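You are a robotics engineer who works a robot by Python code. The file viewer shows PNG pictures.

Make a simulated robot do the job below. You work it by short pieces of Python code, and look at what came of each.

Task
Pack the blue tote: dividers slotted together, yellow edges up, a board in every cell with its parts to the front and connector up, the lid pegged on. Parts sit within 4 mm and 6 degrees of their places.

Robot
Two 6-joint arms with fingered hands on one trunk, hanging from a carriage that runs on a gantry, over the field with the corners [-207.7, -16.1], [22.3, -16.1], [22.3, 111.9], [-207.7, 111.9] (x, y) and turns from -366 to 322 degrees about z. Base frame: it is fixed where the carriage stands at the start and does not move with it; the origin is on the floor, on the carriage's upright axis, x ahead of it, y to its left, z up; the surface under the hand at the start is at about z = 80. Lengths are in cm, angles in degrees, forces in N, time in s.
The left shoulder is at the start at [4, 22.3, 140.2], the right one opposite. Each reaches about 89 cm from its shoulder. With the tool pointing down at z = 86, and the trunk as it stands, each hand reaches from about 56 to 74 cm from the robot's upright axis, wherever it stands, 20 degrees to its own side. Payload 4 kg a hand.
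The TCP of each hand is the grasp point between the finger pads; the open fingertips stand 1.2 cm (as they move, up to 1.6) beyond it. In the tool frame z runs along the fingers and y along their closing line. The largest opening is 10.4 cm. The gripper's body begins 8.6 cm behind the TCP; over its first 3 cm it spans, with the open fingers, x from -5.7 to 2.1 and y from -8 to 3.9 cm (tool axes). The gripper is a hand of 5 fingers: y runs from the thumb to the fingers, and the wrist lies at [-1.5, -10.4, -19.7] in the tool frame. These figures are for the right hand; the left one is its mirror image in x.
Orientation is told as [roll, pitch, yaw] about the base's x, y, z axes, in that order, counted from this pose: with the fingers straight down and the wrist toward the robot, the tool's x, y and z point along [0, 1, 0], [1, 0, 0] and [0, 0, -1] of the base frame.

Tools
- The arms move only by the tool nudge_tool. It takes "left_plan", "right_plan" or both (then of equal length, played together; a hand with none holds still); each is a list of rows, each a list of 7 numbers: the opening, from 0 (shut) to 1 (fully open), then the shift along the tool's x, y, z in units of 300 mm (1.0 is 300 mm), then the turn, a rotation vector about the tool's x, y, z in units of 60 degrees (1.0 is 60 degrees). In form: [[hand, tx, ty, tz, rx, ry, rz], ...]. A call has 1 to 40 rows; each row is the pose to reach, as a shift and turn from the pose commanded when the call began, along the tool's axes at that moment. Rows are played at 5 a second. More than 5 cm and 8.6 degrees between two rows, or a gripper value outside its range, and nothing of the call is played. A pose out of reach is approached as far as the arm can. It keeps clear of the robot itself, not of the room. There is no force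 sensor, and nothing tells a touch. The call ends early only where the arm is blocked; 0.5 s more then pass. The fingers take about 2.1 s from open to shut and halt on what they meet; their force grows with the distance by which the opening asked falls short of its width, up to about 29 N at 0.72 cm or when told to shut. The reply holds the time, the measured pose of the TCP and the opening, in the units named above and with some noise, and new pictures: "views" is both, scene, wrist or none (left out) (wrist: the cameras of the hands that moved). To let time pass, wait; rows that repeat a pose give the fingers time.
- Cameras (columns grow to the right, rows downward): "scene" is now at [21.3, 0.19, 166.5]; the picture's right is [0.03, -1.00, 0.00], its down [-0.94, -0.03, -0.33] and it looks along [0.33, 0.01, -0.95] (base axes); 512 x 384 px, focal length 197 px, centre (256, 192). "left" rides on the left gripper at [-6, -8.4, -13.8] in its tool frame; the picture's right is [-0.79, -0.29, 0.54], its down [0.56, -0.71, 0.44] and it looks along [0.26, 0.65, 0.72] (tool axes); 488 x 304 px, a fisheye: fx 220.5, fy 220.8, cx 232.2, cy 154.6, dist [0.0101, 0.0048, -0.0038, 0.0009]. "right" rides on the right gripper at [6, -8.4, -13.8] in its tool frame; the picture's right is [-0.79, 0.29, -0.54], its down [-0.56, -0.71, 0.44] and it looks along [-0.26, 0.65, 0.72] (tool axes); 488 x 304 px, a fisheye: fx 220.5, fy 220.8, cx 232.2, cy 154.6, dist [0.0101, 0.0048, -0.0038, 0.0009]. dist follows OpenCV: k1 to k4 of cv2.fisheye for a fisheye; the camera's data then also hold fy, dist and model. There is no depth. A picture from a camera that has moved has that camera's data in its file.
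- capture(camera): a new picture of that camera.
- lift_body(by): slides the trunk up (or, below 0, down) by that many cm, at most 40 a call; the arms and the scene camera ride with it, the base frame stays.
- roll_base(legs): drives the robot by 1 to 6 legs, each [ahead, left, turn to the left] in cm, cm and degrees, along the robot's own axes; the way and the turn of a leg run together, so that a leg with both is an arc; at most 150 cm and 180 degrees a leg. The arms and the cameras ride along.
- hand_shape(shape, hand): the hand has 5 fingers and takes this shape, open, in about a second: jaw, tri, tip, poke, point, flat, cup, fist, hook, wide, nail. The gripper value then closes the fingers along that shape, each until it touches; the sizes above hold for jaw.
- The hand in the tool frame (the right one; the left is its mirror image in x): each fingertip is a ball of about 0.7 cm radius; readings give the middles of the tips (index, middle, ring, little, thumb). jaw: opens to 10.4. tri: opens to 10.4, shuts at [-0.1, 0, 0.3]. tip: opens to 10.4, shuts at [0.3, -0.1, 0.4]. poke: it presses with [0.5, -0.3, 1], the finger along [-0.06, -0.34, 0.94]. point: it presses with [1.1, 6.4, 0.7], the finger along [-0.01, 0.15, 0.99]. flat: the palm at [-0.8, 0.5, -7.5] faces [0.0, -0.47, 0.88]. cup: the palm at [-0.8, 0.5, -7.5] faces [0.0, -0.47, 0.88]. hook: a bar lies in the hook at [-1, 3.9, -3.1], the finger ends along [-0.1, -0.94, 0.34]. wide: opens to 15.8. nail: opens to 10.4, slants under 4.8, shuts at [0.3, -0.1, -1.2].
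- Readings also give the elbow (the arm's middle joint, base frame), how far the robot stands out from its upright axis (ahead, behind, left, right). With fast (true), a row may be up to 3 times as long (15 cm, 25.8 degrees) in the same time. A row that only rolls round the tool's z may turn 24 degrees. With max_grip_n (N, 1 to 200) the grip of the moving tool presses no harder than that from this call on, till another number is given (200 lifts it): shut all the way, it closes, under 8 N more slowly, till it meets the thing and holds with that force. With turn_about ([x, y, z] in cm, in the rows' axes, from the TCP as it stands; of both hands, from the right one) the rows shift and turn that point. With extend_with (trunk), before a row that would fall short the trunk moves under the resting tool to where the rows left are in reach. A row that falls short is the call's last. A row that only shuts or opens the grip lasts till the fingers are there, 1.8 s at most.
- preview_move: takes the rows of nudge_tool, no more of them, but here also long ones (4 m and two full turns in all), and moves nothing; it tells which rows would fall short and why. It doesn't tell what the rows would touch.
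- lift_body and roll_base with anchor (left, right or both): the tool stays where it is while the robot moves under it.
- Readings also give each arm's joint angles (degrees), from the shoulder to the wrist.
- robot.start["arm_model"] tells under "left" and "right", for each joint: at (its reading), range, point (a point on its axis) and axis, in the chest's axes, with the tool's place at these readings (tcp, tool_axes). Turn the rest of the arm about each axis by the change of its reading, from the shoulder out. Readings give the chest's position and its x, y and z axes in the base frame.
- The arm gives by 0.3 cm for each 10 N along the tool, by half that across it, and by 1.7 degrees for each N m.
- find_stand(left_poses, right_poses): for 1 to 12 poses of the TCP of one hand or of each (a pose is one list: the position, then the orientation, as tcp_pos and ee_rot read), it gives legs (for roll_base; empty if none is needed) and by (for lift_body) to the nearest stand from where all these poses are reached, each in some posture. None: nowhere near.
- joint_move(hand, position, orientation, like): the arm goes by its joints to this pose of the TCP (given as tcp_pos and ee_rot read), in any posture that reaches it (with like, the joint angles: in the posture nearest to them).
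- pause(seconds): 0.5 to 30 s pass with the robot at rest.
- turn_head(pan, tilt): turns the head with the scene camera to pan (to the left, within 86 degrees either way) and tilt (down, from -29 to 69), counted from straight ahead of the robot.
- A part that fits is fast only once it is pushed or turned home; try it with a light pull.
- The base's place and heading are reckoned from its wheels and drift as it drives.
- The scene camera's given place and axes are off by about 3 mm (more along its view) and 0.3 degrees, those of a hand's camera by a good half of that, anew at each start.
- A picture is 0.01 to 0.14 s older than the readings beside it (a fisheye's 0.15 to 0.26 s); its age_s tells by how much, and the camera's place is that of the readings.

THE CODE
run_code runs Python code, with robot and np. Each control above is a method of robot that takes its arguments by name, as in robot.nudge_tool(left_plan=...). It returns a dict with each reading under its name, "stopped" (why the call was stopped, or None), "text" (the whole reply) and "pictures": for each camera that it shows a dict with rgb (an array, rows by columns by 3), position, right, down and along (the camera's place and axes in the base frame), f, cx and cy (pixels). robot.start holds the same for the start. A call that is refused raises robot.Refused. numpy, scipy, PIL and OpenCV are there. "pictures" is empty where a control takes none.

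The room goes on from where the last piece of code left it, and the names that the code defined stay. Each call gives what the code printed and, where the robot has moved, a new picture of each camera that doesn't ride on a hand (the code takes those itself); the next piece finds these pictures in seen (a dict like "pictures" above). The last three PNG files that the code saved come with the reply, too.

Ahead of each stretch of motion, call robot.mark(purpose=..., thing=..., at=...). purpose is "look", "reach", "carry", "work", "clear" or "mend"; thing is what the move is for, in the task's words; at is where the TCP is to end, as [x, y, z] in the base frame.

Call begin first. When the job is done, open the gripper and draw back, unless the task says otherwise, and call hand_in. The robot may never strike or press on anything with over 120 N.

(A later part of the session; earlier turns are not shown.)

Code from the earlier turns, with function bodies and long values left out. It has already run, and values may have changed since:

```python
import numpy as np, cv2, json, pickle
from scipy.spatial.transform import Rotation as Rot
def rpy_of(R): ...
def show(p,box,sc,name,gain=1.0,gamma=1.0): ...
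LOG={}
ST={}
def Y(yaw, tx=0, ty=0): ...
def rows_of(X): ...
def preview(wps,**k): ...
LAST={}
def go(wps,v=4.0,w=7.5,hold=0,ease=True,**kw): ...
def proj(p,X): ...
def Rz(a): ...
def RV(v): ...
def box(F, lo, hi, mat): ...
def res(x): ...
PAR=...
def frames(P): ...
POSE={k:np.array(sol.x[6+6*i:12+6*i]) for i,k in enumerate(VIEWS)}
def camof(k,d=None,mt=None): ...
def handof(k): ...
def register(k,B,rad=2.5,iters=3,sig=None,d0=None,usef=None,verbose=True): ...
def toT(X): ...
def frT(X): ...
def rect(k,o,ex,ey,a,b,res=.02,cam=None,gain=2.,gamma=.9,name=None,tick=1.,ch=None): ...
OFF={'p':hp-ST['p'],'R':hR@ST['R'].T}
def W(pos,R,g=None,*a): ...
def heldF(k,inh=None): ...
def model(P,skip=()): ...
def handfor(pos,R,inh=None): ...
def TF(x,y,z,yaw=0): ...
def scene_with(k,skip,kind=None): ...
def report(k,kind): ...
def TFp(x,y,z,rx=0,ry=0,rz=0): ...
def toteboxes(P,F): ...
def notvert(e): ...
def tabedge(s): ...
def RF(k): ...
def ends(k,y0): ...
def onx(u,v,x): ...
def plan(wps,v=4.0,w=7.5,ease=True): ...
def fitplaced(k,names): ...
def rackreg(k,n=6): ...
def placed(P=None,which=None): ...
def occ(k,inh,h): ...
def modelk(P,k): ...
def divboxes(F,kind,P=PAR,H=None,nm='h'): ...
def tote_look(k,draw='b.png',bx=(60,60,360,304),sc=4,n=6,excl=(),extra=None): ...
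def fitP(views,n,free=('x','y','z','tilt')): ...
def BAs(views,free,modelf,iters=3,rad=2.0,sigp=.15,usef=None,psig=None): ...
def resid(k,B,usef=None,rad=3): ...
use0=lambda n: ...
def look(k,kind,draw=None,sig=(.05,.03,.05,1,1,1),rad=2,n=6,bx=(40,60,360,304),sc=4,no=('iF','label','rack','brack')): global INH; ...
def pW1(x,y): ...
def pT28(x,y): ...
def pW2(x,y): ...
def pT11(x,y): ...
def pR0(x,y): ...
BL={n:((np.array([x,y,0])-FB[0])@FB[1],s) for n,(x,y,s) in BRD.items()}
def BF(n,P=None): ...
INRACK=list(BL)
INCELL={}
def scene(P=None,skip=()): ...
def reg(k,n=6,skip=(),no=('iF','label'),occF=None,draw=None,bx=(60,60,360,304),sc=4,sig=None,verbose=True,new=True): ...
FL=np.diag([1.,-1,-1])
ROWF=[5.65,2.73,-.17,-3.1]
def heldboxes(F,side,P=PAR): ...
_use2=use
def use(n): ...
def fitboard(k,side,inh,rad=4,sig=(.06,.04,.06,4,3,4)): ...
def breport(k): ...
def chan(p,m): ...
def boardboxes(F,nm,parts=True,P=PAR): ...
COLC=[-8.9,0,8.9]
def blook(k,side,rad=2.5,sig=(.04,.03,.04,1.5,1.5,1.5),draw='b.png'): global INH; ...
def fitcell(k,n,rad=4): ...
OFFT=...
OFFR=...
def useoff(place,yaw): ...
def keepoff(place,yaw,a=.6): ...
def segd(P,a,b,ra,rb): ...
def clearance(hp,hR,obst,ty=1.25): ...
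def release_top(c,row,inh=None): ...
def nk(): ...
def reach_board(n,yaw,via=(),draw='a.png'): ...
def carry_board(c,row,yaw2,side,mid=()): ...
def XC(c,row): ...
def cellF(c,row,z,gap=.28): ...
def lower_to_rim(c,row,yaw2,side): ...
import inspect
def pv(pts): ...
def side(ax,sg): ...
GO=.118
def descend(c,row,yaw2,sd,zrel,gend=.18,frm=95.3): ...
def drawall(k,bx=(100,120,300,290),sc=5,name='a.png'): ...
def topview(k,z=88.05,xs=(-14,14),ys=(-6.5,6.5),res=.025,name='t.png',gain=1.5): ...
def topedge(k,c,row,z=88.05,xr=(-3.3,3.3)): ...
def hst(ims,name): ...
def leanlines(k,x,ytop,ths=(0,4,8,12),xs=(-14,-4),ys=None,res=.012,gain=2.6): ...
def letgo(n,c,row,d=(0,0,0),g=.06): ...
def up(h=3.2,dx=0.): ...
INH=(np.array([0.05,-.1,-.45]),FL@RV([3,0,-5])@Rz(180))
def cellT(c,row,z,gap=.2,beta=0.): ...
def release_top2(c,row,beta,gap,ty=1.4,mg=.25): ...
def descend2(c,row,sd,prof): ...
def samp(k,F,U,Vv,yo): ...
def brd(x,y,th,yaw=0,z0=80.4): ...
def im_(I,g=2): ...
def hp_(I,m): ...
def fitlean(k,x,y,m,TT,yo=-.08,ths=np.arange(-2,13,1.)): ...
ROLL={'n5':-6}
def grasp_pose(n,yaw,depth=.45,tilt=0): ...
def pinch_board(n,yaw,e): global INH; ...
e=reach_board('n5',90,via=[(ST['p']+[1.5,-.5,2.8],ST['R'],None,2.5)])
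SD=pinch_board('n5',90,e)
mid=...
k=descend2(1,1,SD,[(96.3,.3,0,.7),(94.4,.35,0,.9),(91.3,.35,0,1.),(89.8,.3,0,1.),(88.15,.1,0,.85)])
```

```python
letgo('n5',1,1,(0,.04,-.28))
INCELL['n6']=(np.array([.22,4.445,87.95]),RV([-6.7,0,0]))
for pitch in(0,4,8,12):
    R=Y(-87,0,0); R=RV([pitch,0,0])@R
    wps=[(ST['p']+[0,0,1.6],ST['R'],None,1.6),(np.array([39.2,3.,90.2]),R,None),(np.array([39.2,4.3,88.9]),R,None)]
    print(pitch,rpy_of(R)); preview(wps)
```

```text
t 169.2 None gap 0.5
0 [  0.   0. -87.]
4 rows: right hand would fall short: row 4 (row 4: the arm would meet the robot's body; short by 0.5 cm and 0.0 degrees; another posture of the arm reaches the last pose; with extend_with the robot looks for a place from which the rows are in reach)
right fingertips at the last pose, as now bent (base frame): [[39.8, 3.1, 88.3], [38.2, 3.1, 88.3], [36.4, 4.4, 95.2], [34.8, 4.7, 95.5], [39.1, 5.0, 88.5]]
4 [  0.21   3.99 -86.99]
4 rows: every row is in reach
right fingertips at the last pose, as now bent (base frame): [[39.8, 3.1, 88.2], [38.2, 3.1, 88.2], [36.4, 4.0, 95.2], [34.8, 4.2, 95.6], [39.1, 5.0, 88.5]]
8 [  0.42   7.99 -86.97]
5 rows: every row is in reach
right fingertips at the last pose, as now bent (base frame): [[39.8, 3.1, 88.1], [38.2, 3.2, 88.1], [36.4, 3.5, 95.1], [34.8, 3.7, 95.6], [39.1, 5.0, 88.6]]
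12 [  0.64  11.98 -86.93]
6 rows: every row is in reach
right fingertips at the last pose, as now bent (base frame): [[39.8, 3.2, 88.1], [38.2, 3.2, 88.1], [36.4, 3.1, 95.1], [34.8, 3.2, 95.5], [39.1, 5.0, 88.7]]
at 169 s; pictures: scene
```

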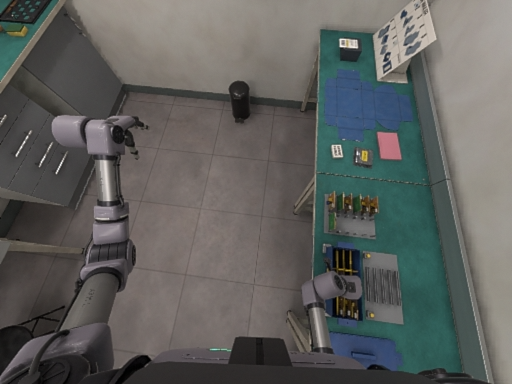

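```python
useoff('tote',-90)
def thumbpose(x,y,z,pitch,tip=(0,-.8,.3),yaw=-86):
    R=RV([pitch,0,0])@Y(yaw); return frT([x,y,z])-R@np.array(tip),R
gp,gR=thumbpose(.3,4.9,88.95,7)
robot.mark(purpose='mend',thing='board',at=list(map(float,gp)))
w1=W(gp+[0,-1.3,.6],gR); w2=W(gp,gR)
wps=[(ST['p']+[0,0,1.6],ST['R'],None,1.6),(w1[0],w1[1],None,1.5),(w2[0],w2[1],0.,.7)]
preview(wps,w=5)
r=go(wps,w=5,hold=2,max_grip_n=3)
k=nk(); reg(k)
def tipsT(k):
    hp,hR=handof(k); return np.array([toT(hp+hR@t) for t in LOG[k]['tips'][[0,1,4]]])
print(LOG[k]['tips'][[0,1,4]],tipsT(k)); print([np.round(np.median(topedge(k,1,row)[:,1]),2) for row in(0,1) if len(topedge(k,1,row))]); drawall(k)
```

```text
7 rows: every row is in reach
right fingertips at the last pose, as now bent (base frame): [[39.9, 3.0, 88.6], [38.2, 2.9, 88.6], [36.5, 3.4, 95.6], [34.8, 3.5, 96.0], [39.1, 4.8, 89.0]]
t 171.3 rows 9 stopped None | at [39.05  3.8  89.08] [  0.66   6.69 -85.67] err [-0.14 -0.31 -0.24] [-0.43 -0.47  0.18] gap 0.0 chest 150.05
B31 n 424 med 0.20 hand [39.25  4.04 89.14] [  0.36   6.48 -85.93] | minus cmd [ 0.05 -0.06 -0.18] [-0.66 -0.19 -0.04]
[[ 0.64  0.43  0.39]
 [-0.97  0.28  0.25]
 [ 0.08 -0.54  0.31]] [[ 0.91  3.85 88.71]
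 [-0.71  3.87 88.85]
 [ 0.28  4.77 88.89]]
[np.float64(0.66), np.float64(0.15)]
at 171 s; pictures: scene, a.png
```

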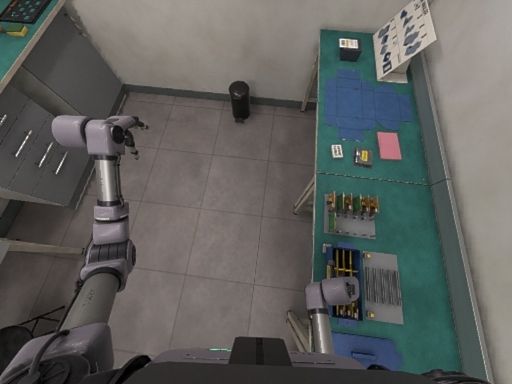

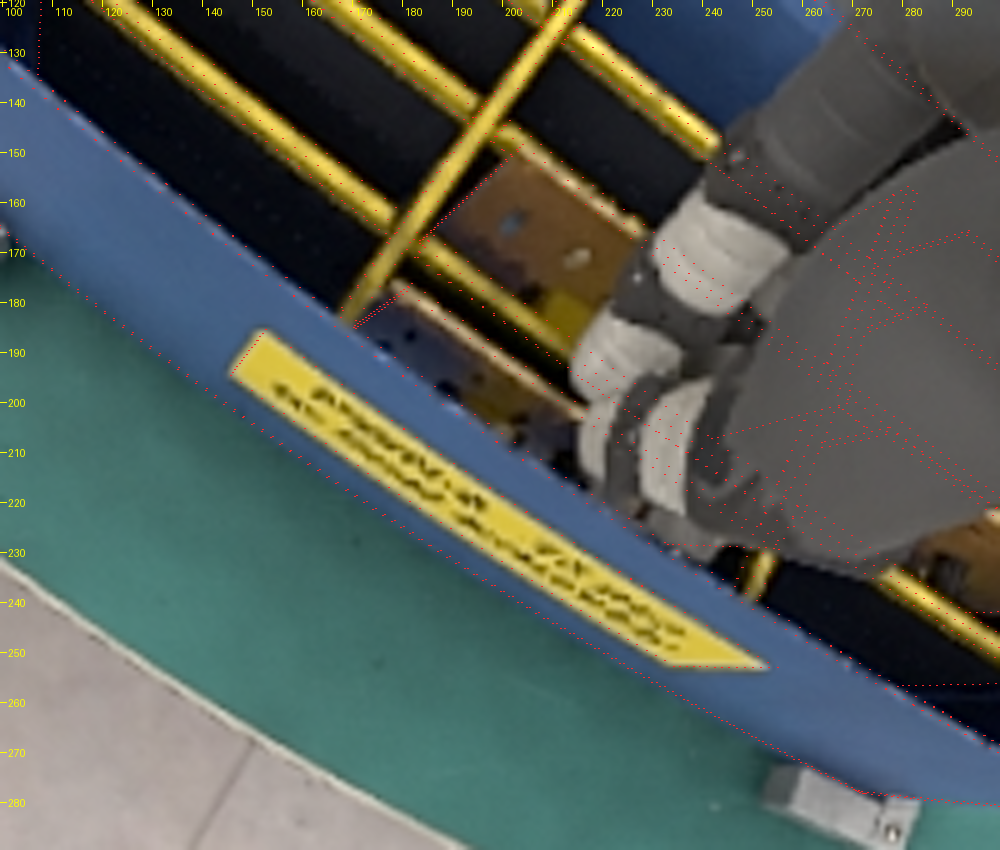

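```python
OFF['p']=.5*(OFF['p']+OFFT['tote',-90]); print(OFF['p'])
tip=(0.05,-.8,.3)
def TW(y,z,pitch,g=None,v=.5,x=.3): return W(*thumbpose(x,y,z,pitch,tip),g,v)
robot.mark(purpose='mend',thing='board',at=list(map(float,thumbpose(.3,3.5,88.4,-2,tip)[0])))
wps=[(ST['p'].copy(),ST['R'],.047),TW(4.97,88.46,7,v=.25),TW(4.6,88.42,6,v=.35),TW(3.55,88.38,-1,v=.4)]
X=plan(wps,w=3,ease=False); print(np.round(X,2)); preview(wps,w=3,ease=False)
```

```text
[ 0.11 -0.12 -0.17]
[[39.2   4.11 89.19  0.    0.    0.    0.05]
 [39.21  4.12 88.87  0.01  0.    0.    0.05]
 [39.21  3.91 88.81 -0.    0.    0.    0.05]
 [39.21  3.52 88.81 -0.03 -0.    0.    0.05]
 [39.21  3.14 88.82 -0.07 -0.    0.    0.05]
 [39.21  2.73 88.87 -0.13 -0.01  0.    0.05]]
6 rows: every row is in reach
right fingertips at the last pose, as now bent (base frame): [[39.8, 2.1, 88.2], [38.2, 2.1, 88.3], [36.5, 3.1, 94.6], [34.9, 3.2, 95.2], [39.2, 3.1, 88.3]]
at 171 s; pictures: scene
```

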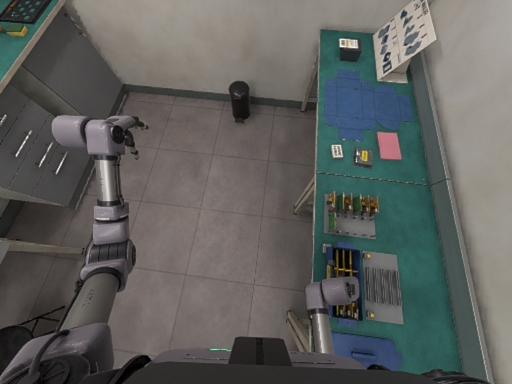

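```python
w=TW(4.97,88.45,7,v=.25)
r=go([(w[0],w[1],.047,.25)],hold=2,ease=False)
def st(k,c=1,rows=(0,1)):
    reg(k); print(LOG[k]['tips'][[0,1,4]].tolist()); print(tipsT(k).round(2).tolist())
    FT=frames(PAR)[0]; y0=ROWF[rows[0]]-1.75
    im,I,s,t=rect(k,frT([COLC[c],0,88.]),FT[1][:,0],FT[1][:,1],(-4.8,4.8),(y0-3.5,y0+2.5),res=.012,gain=2.2,tick=.5,name='t.png')
    j=(s>2.4)&(s<3.6); L=I[:,j].mean(1); q=L[:,0]*(L[:,0]>1.2*L[:,2])*(L[:,2]>.45*L[:,0])
    from scipy.signal import find_peaks
    pk,_=find_peaks(q,height=80,distance=40); print('top edges at y',t[pk].round(2),'camera',toT(camof(k)['position']))
k=nk(); st(k)
```

```text
t 172.5 rows 4 stopped None | at [39.21  3.71 88.68] [  0.63   7.23 -85.67] err [-0.   -0.41 -0.14] [-0.4  -0.31  0.23] gap 0.39 chest 150.05
B32 n 427 med 0.19 hand [39.34  3.9  88.66] [  0.35   6.99 -85.92] | minus cmd [ 0.14 -0.22 -0.16] [-0.67 -0.05  0.03]
[[0.58, 0.88, 0.39], [-0.96, 0.85, 0.41], [0.03, -0.86, 0.32]]
[[0.97, 3.26, 88.17], [-0.57, 3.18, 88.15], [0.3, 4.94, 88.45]]
top edges at y [4.52 1.1 ] camera [  5.82  11.05 103.41]
at 173 s; pictures: scene, t.png
```

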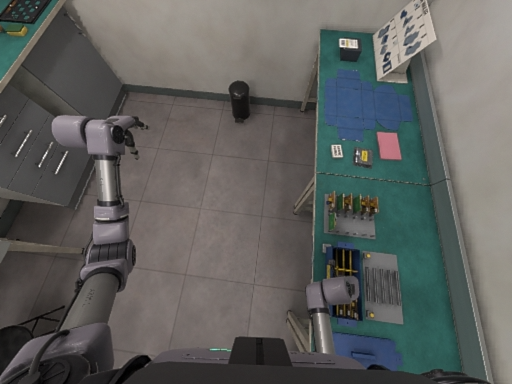

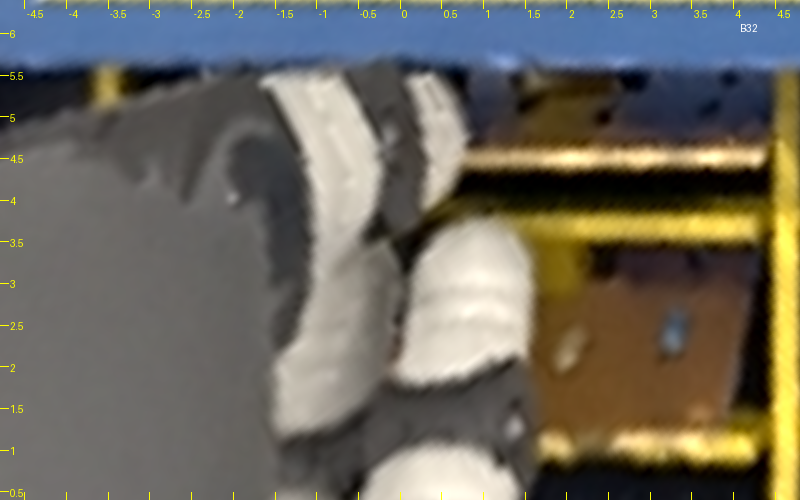

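```python
tip=(.03,-.86,.32)
r=go([TW(4.5,88.41,6,v=.4),TW(3.5,88.38,-1,v=.45)],w=3,hold=2,ease=False)
k=nk(); st(k)
```

```text
t 174.2 rows 6 stopped None | at [39.26  2.46 88.63] [  0.46  -0.65 -86.12] err [ 0.06 -0.25 -0.24] [-0.28 -0.55 -0.09] gap 0.59 chest 150.05
B33 n 393 med 0.19 hand [39.47  2.58 88.68] [  0.13  -0.94 -86.41] | minus cmd [ 0.27 -0.14 -0.2 ] [-0.59 -0.23 -0.38]
[[0.58, 0.88, 0.39], [-0.96, 0.85, 0.41], [0.01, -1.16, 0.28]]
[[1.09, 1.88, 88.3], [-0.44, 1.81, 88.28], [0.4, 3.88, 88.38]]
top edges at y [2.98 0.63] camera [  5.93  11.66 102.35]
at 174 s; pictures: scene, t.png
```

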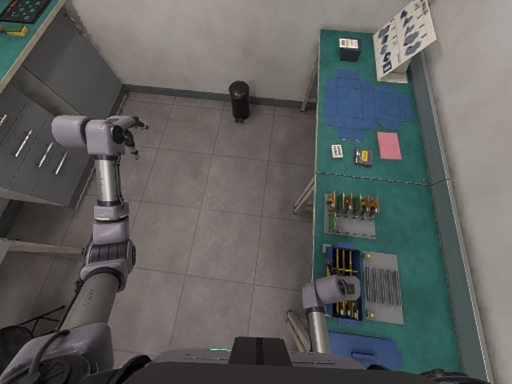

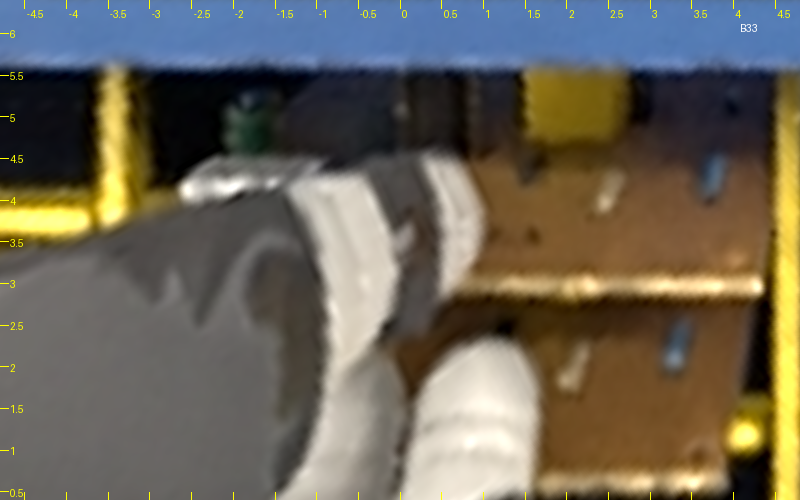

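```python
r=go([(ST['p']+[0,-.22,-.03],ST['R'],None)],hold=2,ease=False)
k=nk(); st(k)
hst([show(LOG[q],(170,150,260,240),6,None,gain=1.8) for q in('B32','B33',k)],'a.png')
```

```text
t 174.8 rows 3 stopped None | at [39.3   2.08 88.77] [  0.48  -0.76 -86.03] err [ 0.1  -0.42 -0.07] [-0.4  -0.57  0.  ] gap 0.54 chest 150.05
B34 n 402 med 0.21 hand [39.38  2.35 88.68] [  0.09  -0.97 -86.41] | minus cmd [ 0.18 -0.15 -0.16] [-0.62 -0.2  -0.38]
[[0.58, 0.88, 0.39], [-0.96, 0.85, 0.41], [0.03, -1.02, 0.31]]
[[1.01, 1.65, 88.31], [-0.53, 1.58, 88.28], [0.34, 3.51, 88.35]]
top edges at y [2.79] camera [  5.86  11.44 102.35]
at 175 s; pictures: scene, t.png, a.png
```

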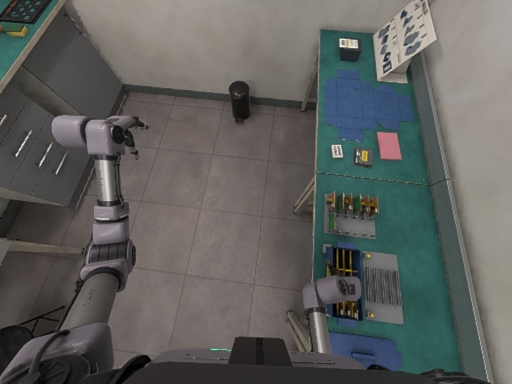

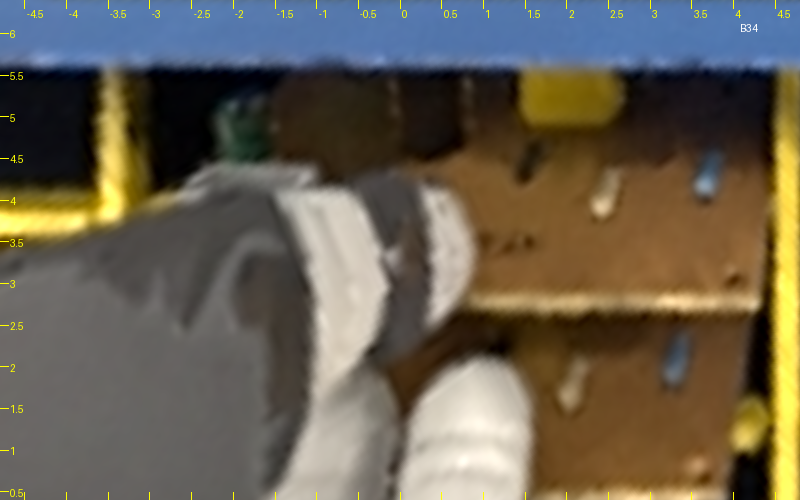

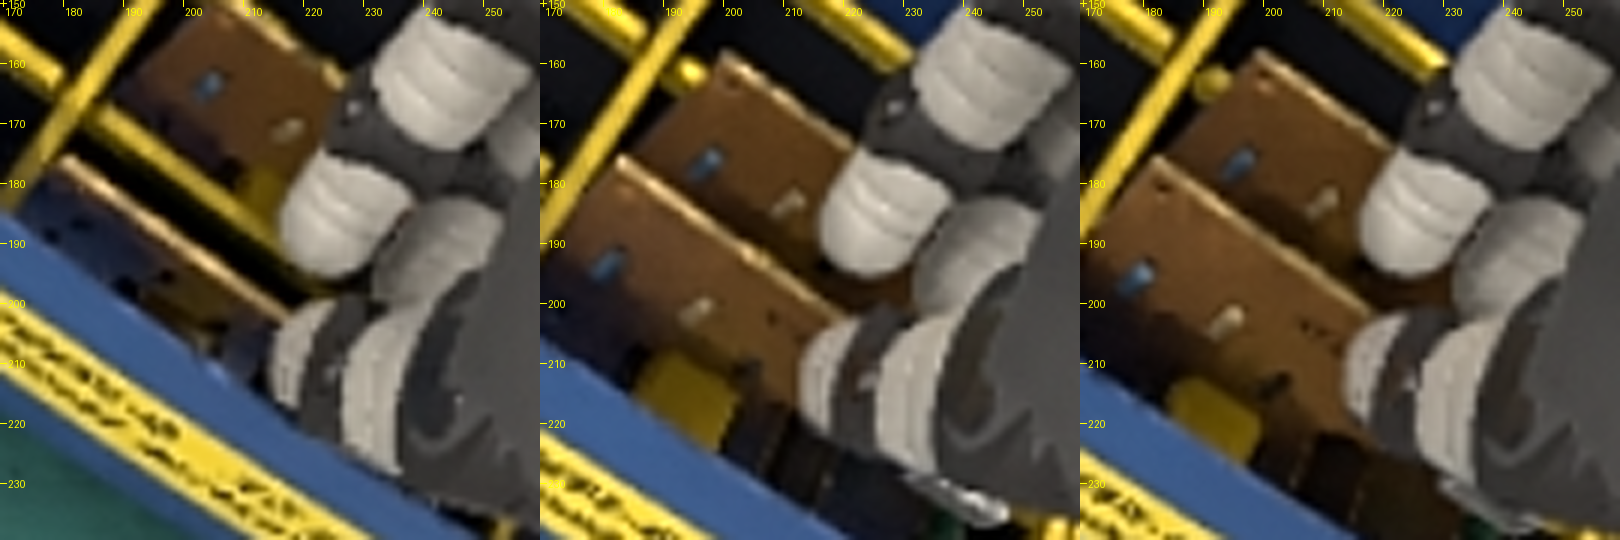

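```python
r=go([TW(4.1,88.42,2,v=.45),TW(4.95,88.52,7,v=.45)],w=3,hold=2,ease=False)
k=nk(); st(k)
```

```text
t 176.3 rows 6 stopped None | at [39.19  3.82 88.75] [  0.68   7.32 -85.66] err [ 0.02 -0.23 -0.14] [-0.27 -0.36 -0.09] gap 0.36 chest 150.05
B35 n 423 med 0.18 hand [39.37  3.92 88.8 ] [  0.4    7.07 -85.73] | minus cmd [ 0.2  -0.13 -0.1 ] [-0.54 -0.11 -0.13]
[[0.58, 0.88, 0.39], [-0.96, 0.85, 0.41], [-0.05, -0.95, 0.4]]
[[1.0, 3.29, 88.31], [-0.54, 3.21, 88.28], [0.23, 5.06, 88.52]]
top edges at y [3.83 1.1 ] camera [  5.81  11.08 103.56]
at 176 s; pictures: scene, t.png
```

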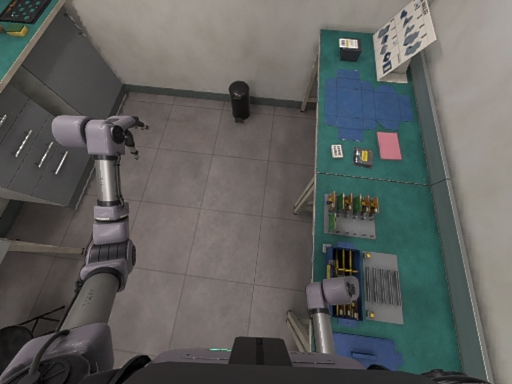

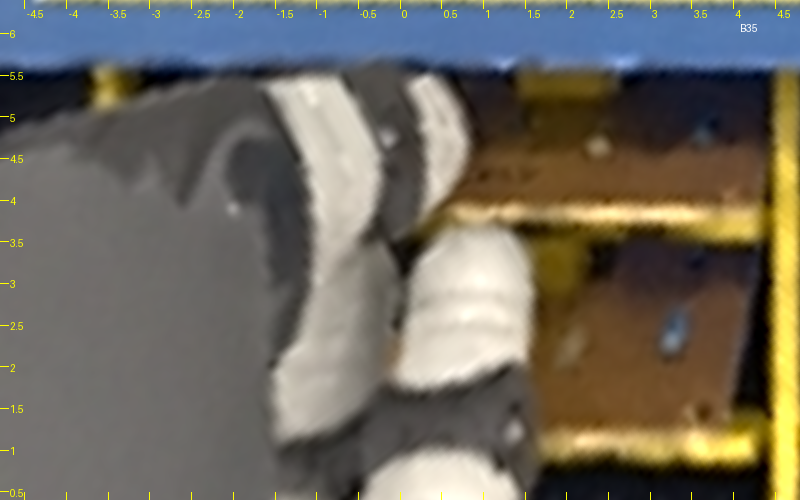

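```python
OFF['p']=np.array([.19,-.16,-.14])
w1=TW(4.62,88.3,7,v=.4); w2=TW(4.6,87.76,7,v=.35)
r=go([w1,w2],hold=1,ease=False)
p0=ST['p'].copy(); z=lambda d,g: np.r_[p0+d,0,0,0,g]
X=np.array([z([0,0,0],0),z([-.1,0,.2],0),z([-.33,.03,.2],0),z([-.33,.03,-.03],0),z([-.33,.03,-.03],0),z([-.33,.03,-.03],0)])
r=robot.nudge_tool(right_plan=rows_of(X),views='none',max_grip_n=10); LAST['r']=r; ST['p']=X[-1,:3].copy(); ST['g']=0.
print(r['time'],r['stopped'],r['right_finger_gap'])
k=nk(); st(k)
```

```text
t 177.6 rows 4 stopped None | at [39.01  3.37 88.51] [  0.51   6.7  -85.55] err [-0.14 -0.35  0.4 ] [-0.83 -0.15  0.3 ] gap 0.51 chest 150.06
179.4 None 0.0
B36 n 421 med 0.16 hand [39.21  3.42 88.37] [  0.43   6.48 -85.98] | minus cmd [ 0.39 -0.33  0.29] [-1.05 -0.08 -0.12]
[[0.68, 0.64, 0.37], [-0.99, 0.4, 0.25], [-0.03, -0.71, 0.31]]
[[0.92, 3.02, 87.94], [-0.76, 3.13, 88.07], [0.12, 4.3, 88.14]]
top edges at y [3.45 1.19] camera [  5.66  10.7  103.07]
at 179 s; pictures: scene, t.png
```

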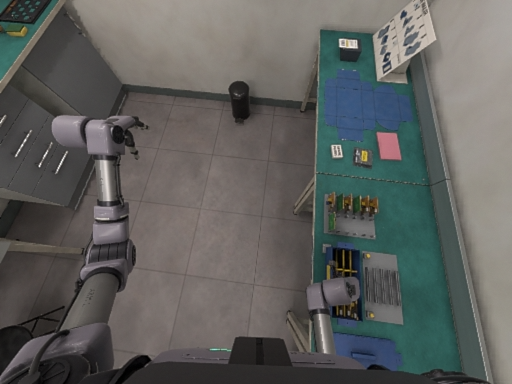

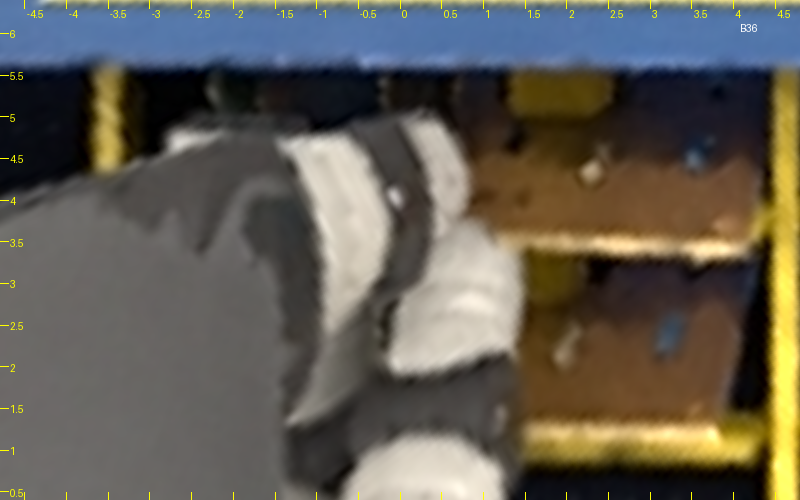

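```python
p0=ST['p'].copy(); R0_=ST['R'].copy(); R1=Rz(2.5)@R0_
r=go([(p0+[0,0,.58],R0_,None,.3),(p0+[0,.3,.58],R1,None,.3),(p0+[0,.3,.45],R1,None,.3)],hold=2,ease=False)
k=nk(); st(k)
```

```text
t 180.8 rows 6 stopped None | at [38.76  3.79 88.34] [  0.61   7.09 -83.66] err [-0.06 -0.26 -0.2 ] [-0.42 -0.24 -0.33] gap 0.0 chest 150.06
B37 n 421 med 0.16 hand [38.93  3.87 88.4 ] [  0.24   6.88 -83.77] | minus cmd [ 0.11 -0.18 -0.13] [-0.67  0.1  -0.4 ]
[[0.68, 0.64, 0.37], [-0.95, 0.48, 0.3], [0.04, -0.54, 0.3]]
[[0.66, 3.5, 87.96], [-0.97, 3.47, 88.04], [-0.1, 4.59, 88.17]]
top edges at y [3.96 1.13] camera [  5.16  11.26 103.12]
at 181 s; pictures: scene, t.png
```

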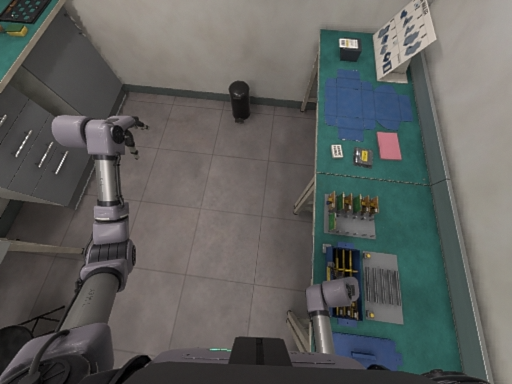

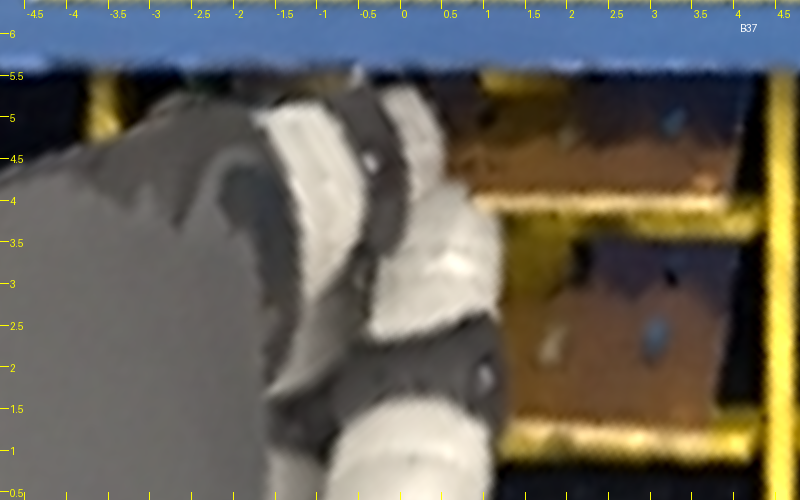

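```python
letgo('n6',1,0,g=.04)
INCELL['n6']=(np.array([0,3.96,88.]),RV([.6,0,0])); INCELL['n5']=(np.array([-.15,1.13,88.]),RV([-1,0,0]))
via=[(ST['p']+[0,-.15,1.5],ST['R'],None,1.2),(ST['p']+[2.5,-1,4.],RV([-3,0,0])@ST['R'],GO,3.)]
e=reach_board('f4',-90,via=via)
```

```text
t 182.2 None gap 0.38
t 185.5 rows 16 stopped None | at [73.88 -7.87 87.9 ] [  0.11   0.15 -86.75] err [ 0.15 -0.32 -0.05] [-0.02 -0.39  0.25] gap 1.3 chest 150.05
B38 n 88 med 0.12 hand [73.69 -7.86 88.  ] [ -0.24   0.3  -86.82] | minus cmd [-0.04 -0.31  0.05] [ 0.1  -0.03  0.19]
board top in hand [ 0.22 -0.17 -0.25]
at 186 s; pictures: scene, a.png
```

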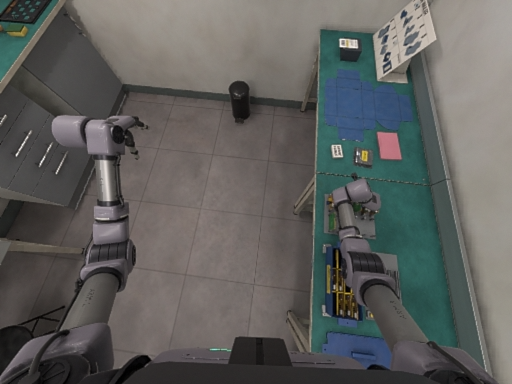

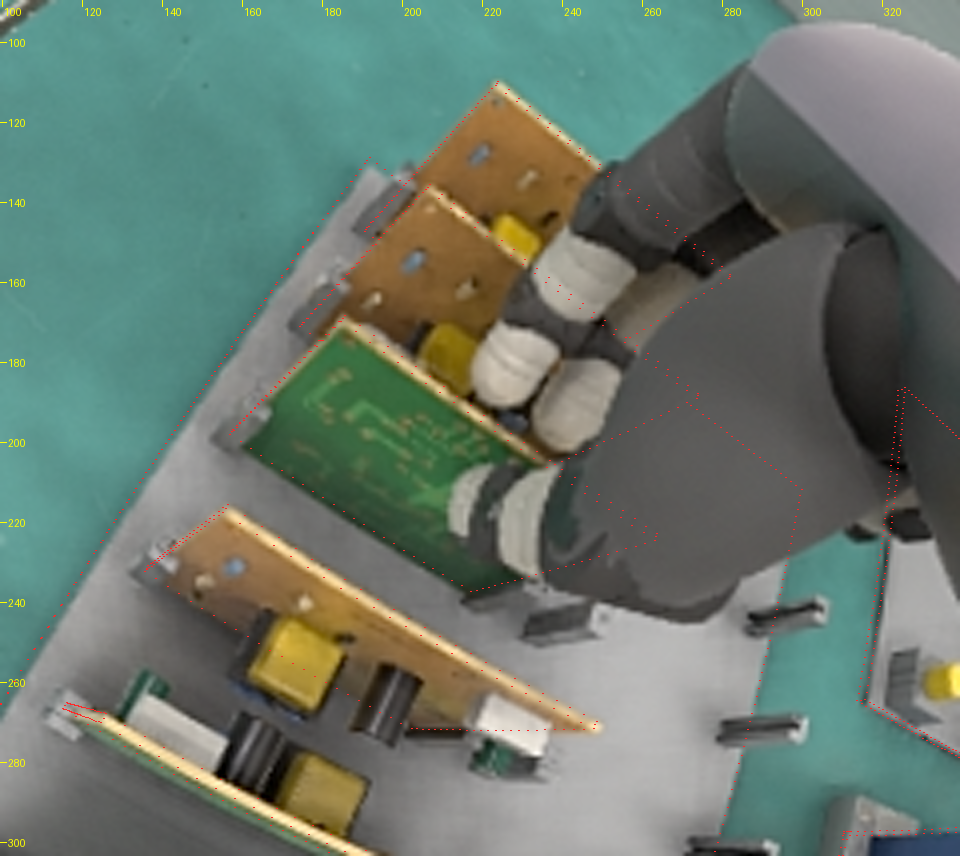

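```python
SD=pinch_board('f4',-90,e)
def XC(c,row): return COLC[c]*(8.93 if row==3 else 8.8)/8.9
OFFT['tote',90]=np.array([-.02,-.27,-.13])
mid=[(np.array([71,-7.2,97.7]),Y(-62),None),(np.array([63,-5.5,98]),Y(0),None),(np.array([55,-3.3,98]),Y(62),None)]
k=carry_board(2,2,90,SD,mid=mid)
```

```text
t 186.7 rows 3 stopped None | at [73.86 -7.78 87.72] [  0.09   0.18 -86.72] err [-0.02 -0.35 -0.02] [-0.   -0.37  0.28] gap 0.03 chest 150.05
t 194.5 rows 38 stopped None | at [47.72 -2.05 96.65] [ 0.02 -3.24 94.7 ] err [-0.24 -0.24 -0.23] [-0.43 -0.05 -0.07] gap 0.08 chest 150.05
B39 n 527 med 0.30 hand [47.93 -2.41 96.57] [ 0.05 -4.21 94.85] | minus cmd [-0.03 -0.59 -0.32] [0.54 0.06 0.09]
held: n 54 med 0.10 d [ 0.01  0.1   0.14 -0.62 -0.61 -0.77] +- [0.02 0.03 0.04 0.21 0.31 0.34]
top [ 8.79 -2.29 97.16]  bot+ [12.7  -2.26 89.53]  bot- [ 4.96 -2.18 89.49]  rot [ 0.57 -0.32 -0.59]
inh [ 0.14  0.02 -0.59] [-3.61 -0.77 -5.44]
at 195 s; pictures: scene, b.png
```

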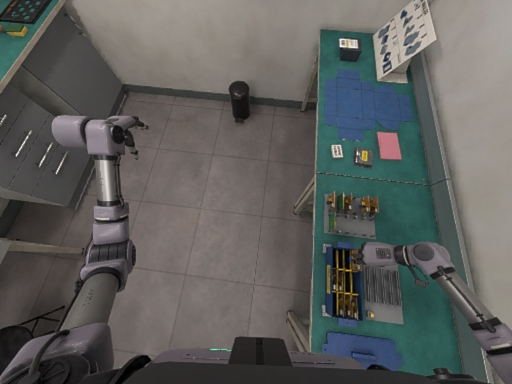

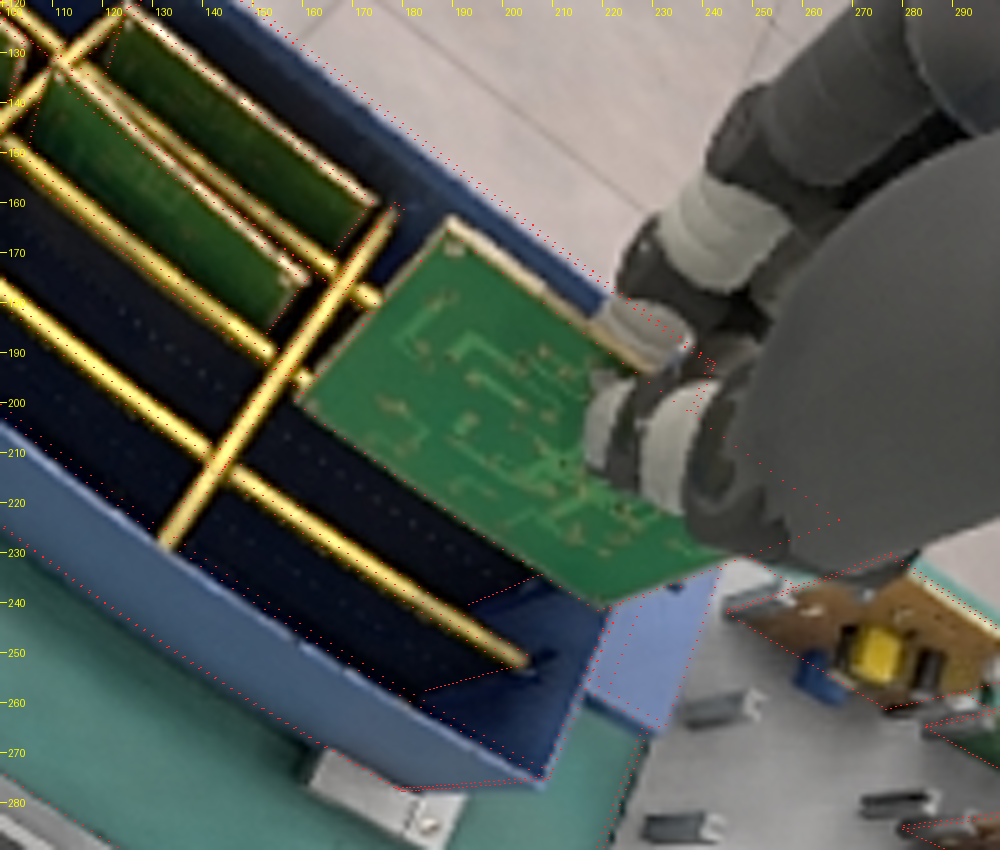

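```python
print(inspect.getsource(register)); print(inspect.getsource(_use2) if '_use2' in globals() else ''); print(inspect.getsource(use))
k2=nk(); reg(k2,occF=heldF,draw='a.png',bx=(0,20,400,304),sc=3); breport(k2)
```

```text
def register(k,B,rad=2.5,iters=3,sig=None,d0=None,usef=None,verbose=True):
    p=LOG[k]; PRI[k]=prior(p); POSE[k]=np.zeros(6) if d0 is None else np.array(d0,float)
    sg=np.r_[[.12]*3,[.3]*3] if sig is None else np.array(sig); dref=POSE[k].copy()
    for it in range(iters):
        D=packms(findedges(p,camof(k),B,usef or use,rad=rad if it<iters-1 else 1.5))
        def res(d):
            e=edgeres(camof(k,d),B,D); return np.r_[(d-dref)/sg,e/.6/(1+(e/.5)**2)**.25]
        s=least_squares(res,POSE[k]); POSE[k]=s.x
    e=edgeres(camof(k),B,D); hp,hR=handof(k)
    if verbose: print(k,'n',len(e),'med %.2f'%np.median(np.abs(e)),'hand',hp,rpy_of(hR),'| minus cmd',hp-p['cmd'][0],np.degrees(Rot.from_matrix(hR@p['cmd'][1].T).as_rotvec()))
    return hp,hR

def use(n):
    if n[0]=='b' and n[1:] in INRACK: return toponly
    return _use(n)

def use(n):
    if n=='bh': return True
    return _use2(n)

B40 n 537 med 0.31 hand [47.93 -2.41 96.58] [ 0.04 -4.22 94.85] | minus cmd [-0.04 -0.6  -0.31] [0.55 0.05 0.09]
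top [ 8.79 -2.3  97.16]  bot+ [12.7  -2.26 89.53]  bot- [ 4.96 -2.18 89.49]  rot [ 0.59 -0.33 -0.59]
at 195 s; pictures: a.png
```

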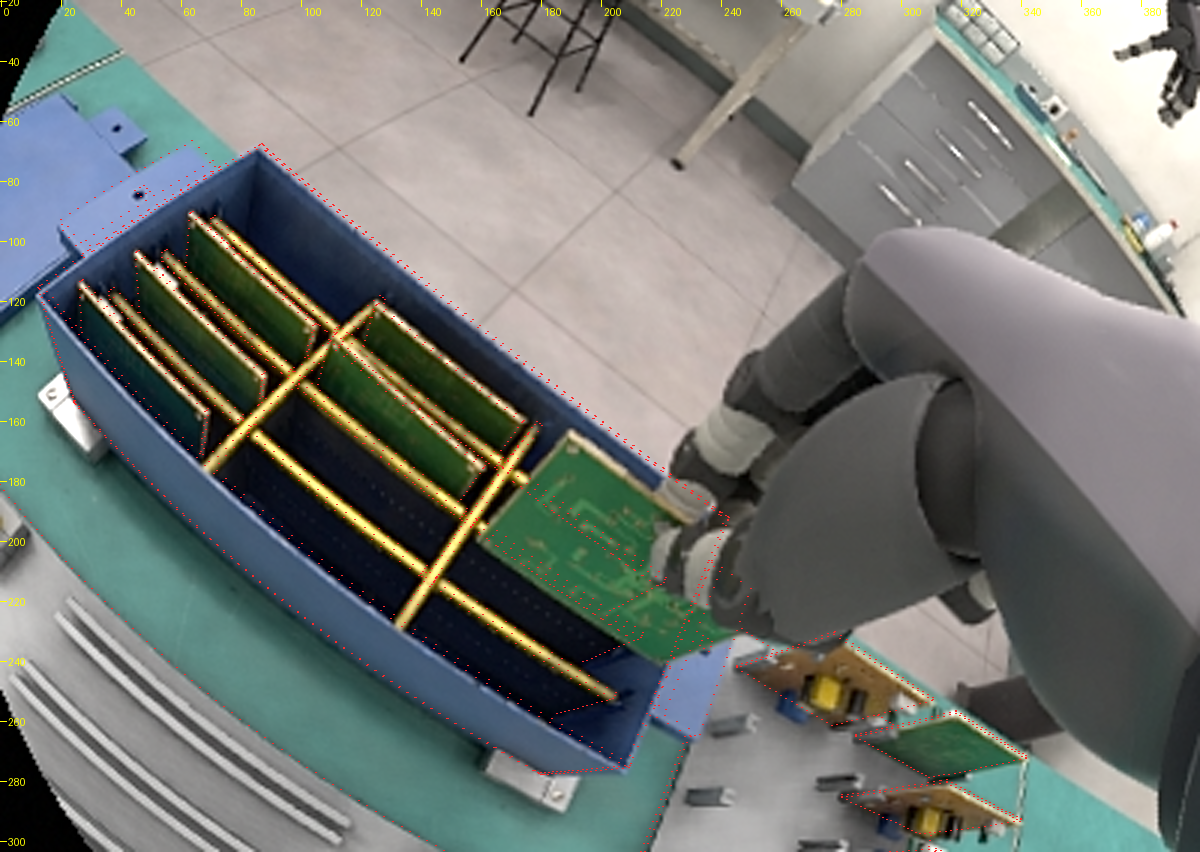

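```python
B=scene(); print(list(B))
def regsub(k,pred,rad=4,occ=True,sig=[.3]*3+[.3]*3):
    B=scene()
    if occ: B['occ']=box(heldF(k),[-4.3,-.4,-8],[4.3,2.2,.3],'dark')
    sv=POSE[k].copy()
    hp,hR=register(k,B,usef=lambda n: use(n) if pred(n) and n not in('iF','label') else False,rad=rad,sig=sig)
    cam=camof(k); Xs=np.array([frT([x,0,87]) for x in(-9,0,9)]); u=proj(cam,Xs); POSE[k]=sv; return u
for kk in('B24','B39'):
    for nm,pred in(('tote',lambda n:n in('tF','tB','tR','tL','tabR','tabL','iR','iL','oR','oL')),('div',lambda n:n[0]=='y'),('racks',lambda n:n in('rack','brack') or (n[0]=='b' and n[1:] in INRACK))):
        print(nm,end=' '); print(regsub(kk,pred,occ=kk=='B39').round(1).tolist())
```

```text
['tF', 'tB', 'tR', 'tL', 'tabR', 'tabL', 'floor', 'iR', 'iL', 'iF', 'oR', 'oL', 'label', 'rack', 'brack', 'dPmid', 'yPmid0', 'yPmid1', 'yPmid2', 'dPback', 'yPback0', 'yPback1', 'yPback2', 'dPfront', 'yPfront0', 'yPfront1', 'yPfront2', 'dPfar', 'yPfar0', 'dPnear', 'yPnear0', 'ribs-1', 'ribs1', 'bn1', 'pTn1', 'pCn1', 'pKn1', 'pBn1', 'pGn1', 'bf1', 'pTf1', 'pCf1', 'pKf1', 'pBf1', 'pGf1', 'bf2', 'pTf2', 'pCf2', 'pKf2', 'pBf2', 'pGf2', 'bf3', 'pTf3', 'pCf3', 'pKf3', 'pBf3', 'pGf3', 'bf5', 'pTf5', 'pCf5', 'pKf5', 'pBf5', 'pGf5', 'bf6', 'pTf6', 'pCf6', 'pKf6', 'pBf6', 'pGf6', 'bn2', 'pTn2', 'pCn2', 'pKn2', 'pBn2', 'pGn2', 'bn3', 'pTn3', 'pCn3', 'pKn3', 'pBn3', 'pGn3', 'bn4', 'pTn4', 'pCn4', 'pKn4', 'pBn4', 'pGn4', 'bn6', 'pTn6', 'pCn6', 'pKn6', 'pBn6', 'pGn6', 'bn5', 'pTn5', 'pCn5', 'pKn5', 'pBn5', 'pGn5']
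tote B24 n 167 med 0.11 hand [38.95  3.78 96.85] [-0.06 -2.8  94.92] | minus cmd [ 0.  -0.1 -0.1] [-0.4  -0.14 -0.05]
[[94.8, 205.0], [165.2, 255.8], [230.7, 291.8]]
div B24 n 463 med 0.13 hand [38.92  3.63 96.78] [-0.43 -2.8  94.84] | minus cmd [-0.03 -0.25 -0.17] [-0.37 -0.51 -0.15]
[[95.4, 203.6], [165.9, 254.5], [231.1, 290.5]]
racks B24 n 9 med 0.14 hand [38.9   3.66 96.81] [ 0.08 -3.2  94.92] | minus cmd [-0.05 -0.22 -0.15] [-0.01  0.03 -0.04]
[[95.7, 205.0], [166.3, 255.7], [231.9, 291.7]]
tote B39 n 82 med 0.06 hand [47.85 -2.11 96.66] [ 0.03 -3.26 94.71] | minus cmd [-0.12 -0.3  -0.22] [-0.41 -0.05 -0.06]
[[72.9, 120.0], [127.4, 167.3], [189.8, 213.9]]
div B39 n 376 med 0.27 hand [47.89 -2.28 96.71] [-0.12 -3.01 94.69] | minus cmd [-0.07 -0.46 -0.17] [-0.64 -0.22 -0.08]
[[73.7, 118.6], [127.8, 165.7], [189.9, 212.3]]
racks B39 n 84 med 0.06 hand [47.83 -2.13 96.62] [ 0.29 -3.34 94.81] | minus cmd [-0.14 -0.32 -0.27] [-0.35  0.22  0.06]
[[73.6, 120.3], [128.0, 167.4], [190.5, 214.1]]
at 195 s; pictures: none, as the robot has not moved
```

```python
PAR_old=dict(PAR); POSE_old={k:v.copy() for k,v in POSE.items()}
views=['B14','B18','B19','B24','B25','B27','B29','B30','B39']
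OCC={}
for kk in views:
    hp,hR=handof(kk); OCC[kk]=box((hp+hR@np.array([0,0,-.5]),hR@FL),[-4.6,-2.2,-8],[4.6,2.2,.3],'dark') if kk!='B27' else None
INR={'B14':['n1','n4','n5','n6','f4'],}
def mf(P,k):
    B={a:b for a,b in scene(P).items() if not(a[0]=='p' and a[2:] in INRACK+list(INCELL))}
    if OCC[k] is not None: B['occ']=OCC[k]
    return B
uf=lambda n: False if (n in('iF','label') or n[0]=='b' and n!='brack') else use(n)
for kk in views: POSE[kk]=POSE[kk]*.5
BAs(views,['Pmidy','Pbacky','Pfronty','pz','Pfarx','Pnearx','dband','dt','Ly','zr'],mf,iters=3,rad=3,usef=uf,psig={'dt':.03,'Ly':.05,'zr':.05})
```

```text
{'B14': (632, 0.18), 'B18': (730, 0.13), 'B19': (780, 0.2), 'B24': (573, 0.15), 'B25': (624, 0.15), 'B27': (677, 0.15), 'B29': (454, 0.18), 'B30': (408, 0.1), 'B39': (456, 0.11)}
{'B14': [0.12, 0.06, -0.02, -0.13, -0.04, -0.09], 'B18': [0.14, -0.07, -0.08, 0.39, -0.37, -0.01], 'B19': [0.07, -0.04, 0.02, -0.2, -0.07, -0.06], 'B24': [0.09, 0.06, 0.01, -0.15, -0.04, 0.02], 'B25': [-0.01, -0.02, -0.01, -0.16, -0.03, 0.05], 'B27': [0.06, -0.05, -0.06, -0.04, -0.05, 0.08], 'B29': [0.14, 0.06, -0.0, -0.15, -0.15, -0.07], 'B30': [0.12, 0.02, -0.02, -0.29, -0.15, 0.12], 'B39': [0.03, -0.07, -0.04, -0.37, -0.01, 0.03]}
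Pmidy 0.04(0.00), Pbacky -2.89(0.00), Pfronty 2.96(0.00), pz 86.49(0.02), Pfarx 4.43(0.01), Pnearx -4.49(0.01), dband 0.12(0.01), dt 0.18(0.00), Ly 5.98(0.00), zr 88.68(0.02)
at 195 s; pictures: none, as the robot has not moved
```

```python
for kk in views:
    hp,hR=handof(kk); sv=POSE[kk]; POSE[kk]=POSE_old[kk]; hp0,hR0=handof(kk); POSE[kk]=sv
    print(kk,(hp-hp0).round(2),np.degrees(Rot.from_matrix(hR@hR0.T).as_rotvec()).round(2),'off',(hp-LOG[kk]['cmd'][0]).round(2))
k=nk(); reg(k,occF=heldF); breport(k); print(OFF['p'])
for kk in('B19','B27','B30'):
    print(kk,[(c,row,np.round(np.median(topedge(kk,c,row,z=88.)[:,1])+ROWF[row]-1.75,2)) for c,row in((0,1),(0,2),(0,3),(1,0)) if len(topedge(kk,c,row,z=88.))>4])
```

```text
B14 [0.03 0.14 0.07] [-0.61  0.17 -0.14] off [ 0.17 -0.22 -0.21]
B18 [-0.04  0.01 -0.  ] [ 0.22 -0.18 -0.02] off [ 0.09 -0.28 -0.26]
B19 [-0.    0.05  0.04] [ 0.07 -0.08 -0.07] off [ 0.08 -0.18 -0.14]
B24 [0.05 0.07 0.03] [0.41 0.19 0.09] off [ 0.04 -0.13 -0.08]
B25 [ 0.01  0.17 -0.03] [-0.02  0.09  0.11] off [ 0.04 -0.26 -0.14]
B27 [ 0.02  0.17 -0.02] [0.05 0.12 0.12] off [-0.09 -0.26 -0.18]
B29 [-0.13 -0.01  0.04] [ 0.18 -0.35  0.09] off [ 0.09 -0.09 -0.04]
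B30 [-0.1   0.04  0.03] [ 0.12 -0.32  0.28] off [ 0.17 -0.15 -0.05]
B39 [-0.07  0.35  0.11] [-1.18 -0.11 -0.08] off [-0.11 -0.24 -0.21]
B41 n 536 med 0.13 hand [47.88 -2.06 96.64] [ 0.16 -3.07 94.74] | minus cmd [-0.09 -0.25 -0.25] [-0.61  0.07 -0.02]
top [ 8.73 -1.94 97.22]  bot+ [12.64 -2.06 89.6 ]  bot- [ 4.9  -1.97 89.55]  rot [-0.57 -0.32 -0.69]
[-0.09 -0.25 -0.25]
B19 [(0, 1, np.float64(1.56)), (0, 2, np.float64(-1.7))]
B27 [(0, 1, np.float64(1.42)), (0, 2, np.float64(-1.6)), (0, 3, np.float64(-4.15)), (1, 0, np.float64(4.53))]
B30 [(0, 1, np.float64(1.24)), (0, 2, np.float64(-1.8)), (1, 0, np.float64(4.5))]
at 195 s; pictures: none, as the robot has not moved
```

```python
YU=[3.97,1.13,-1.79,-4.72]
def XC(c,row): return COLC[c]*(8.93 if row==3 else 8.85)/8.9
OFFT['tote',90]=np.array([-.05,-.25,-.18]); OFFR['tote',90]=RV([-.45,-.03,.05]); OFFT['tote',-90]=np.array([.14,-.18,-.15]); OFFR['tote',-90]=RV([-.3,-.35,-.05])
useoff('tote',90)
k=descend2(2,2,SD,[(96.3,.2,0,.7),(94.4,.22,0,.9),(91.5,.35,0,1.),(89.8,.3,0,1.),(88.2,.1,0,.85)])
```

```text
t 197.2 rows 12 stopped None | at [47.73 -1.98 87.7 ] [ 0.08 -3.68 95.23] err [-0.31 -0.23 -0.09] [-0.41 -0.37 -0.16] gap 0.08 chest 150.05
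B42 n 519 med 0.19 hand [47.88 -2.04 87.69] [ 0.09 -3.74 95.17] | minus cmd [-0.16 -0.28 -0.1 ] [-0.35 -0.36 -0.22]
top [ 8.74 -1.92 88.28]  bot+ [12.66 -1.92 80.65]  bot- [ 4.92 -1.89 80.61]  rot [ 0.1  -0.33 -0.27]
target top [ 8.85 -1.89 88.2 ] bottom [ 8.85 -1.89 80.55]
at 197 s; pictures: scene, b.png
```

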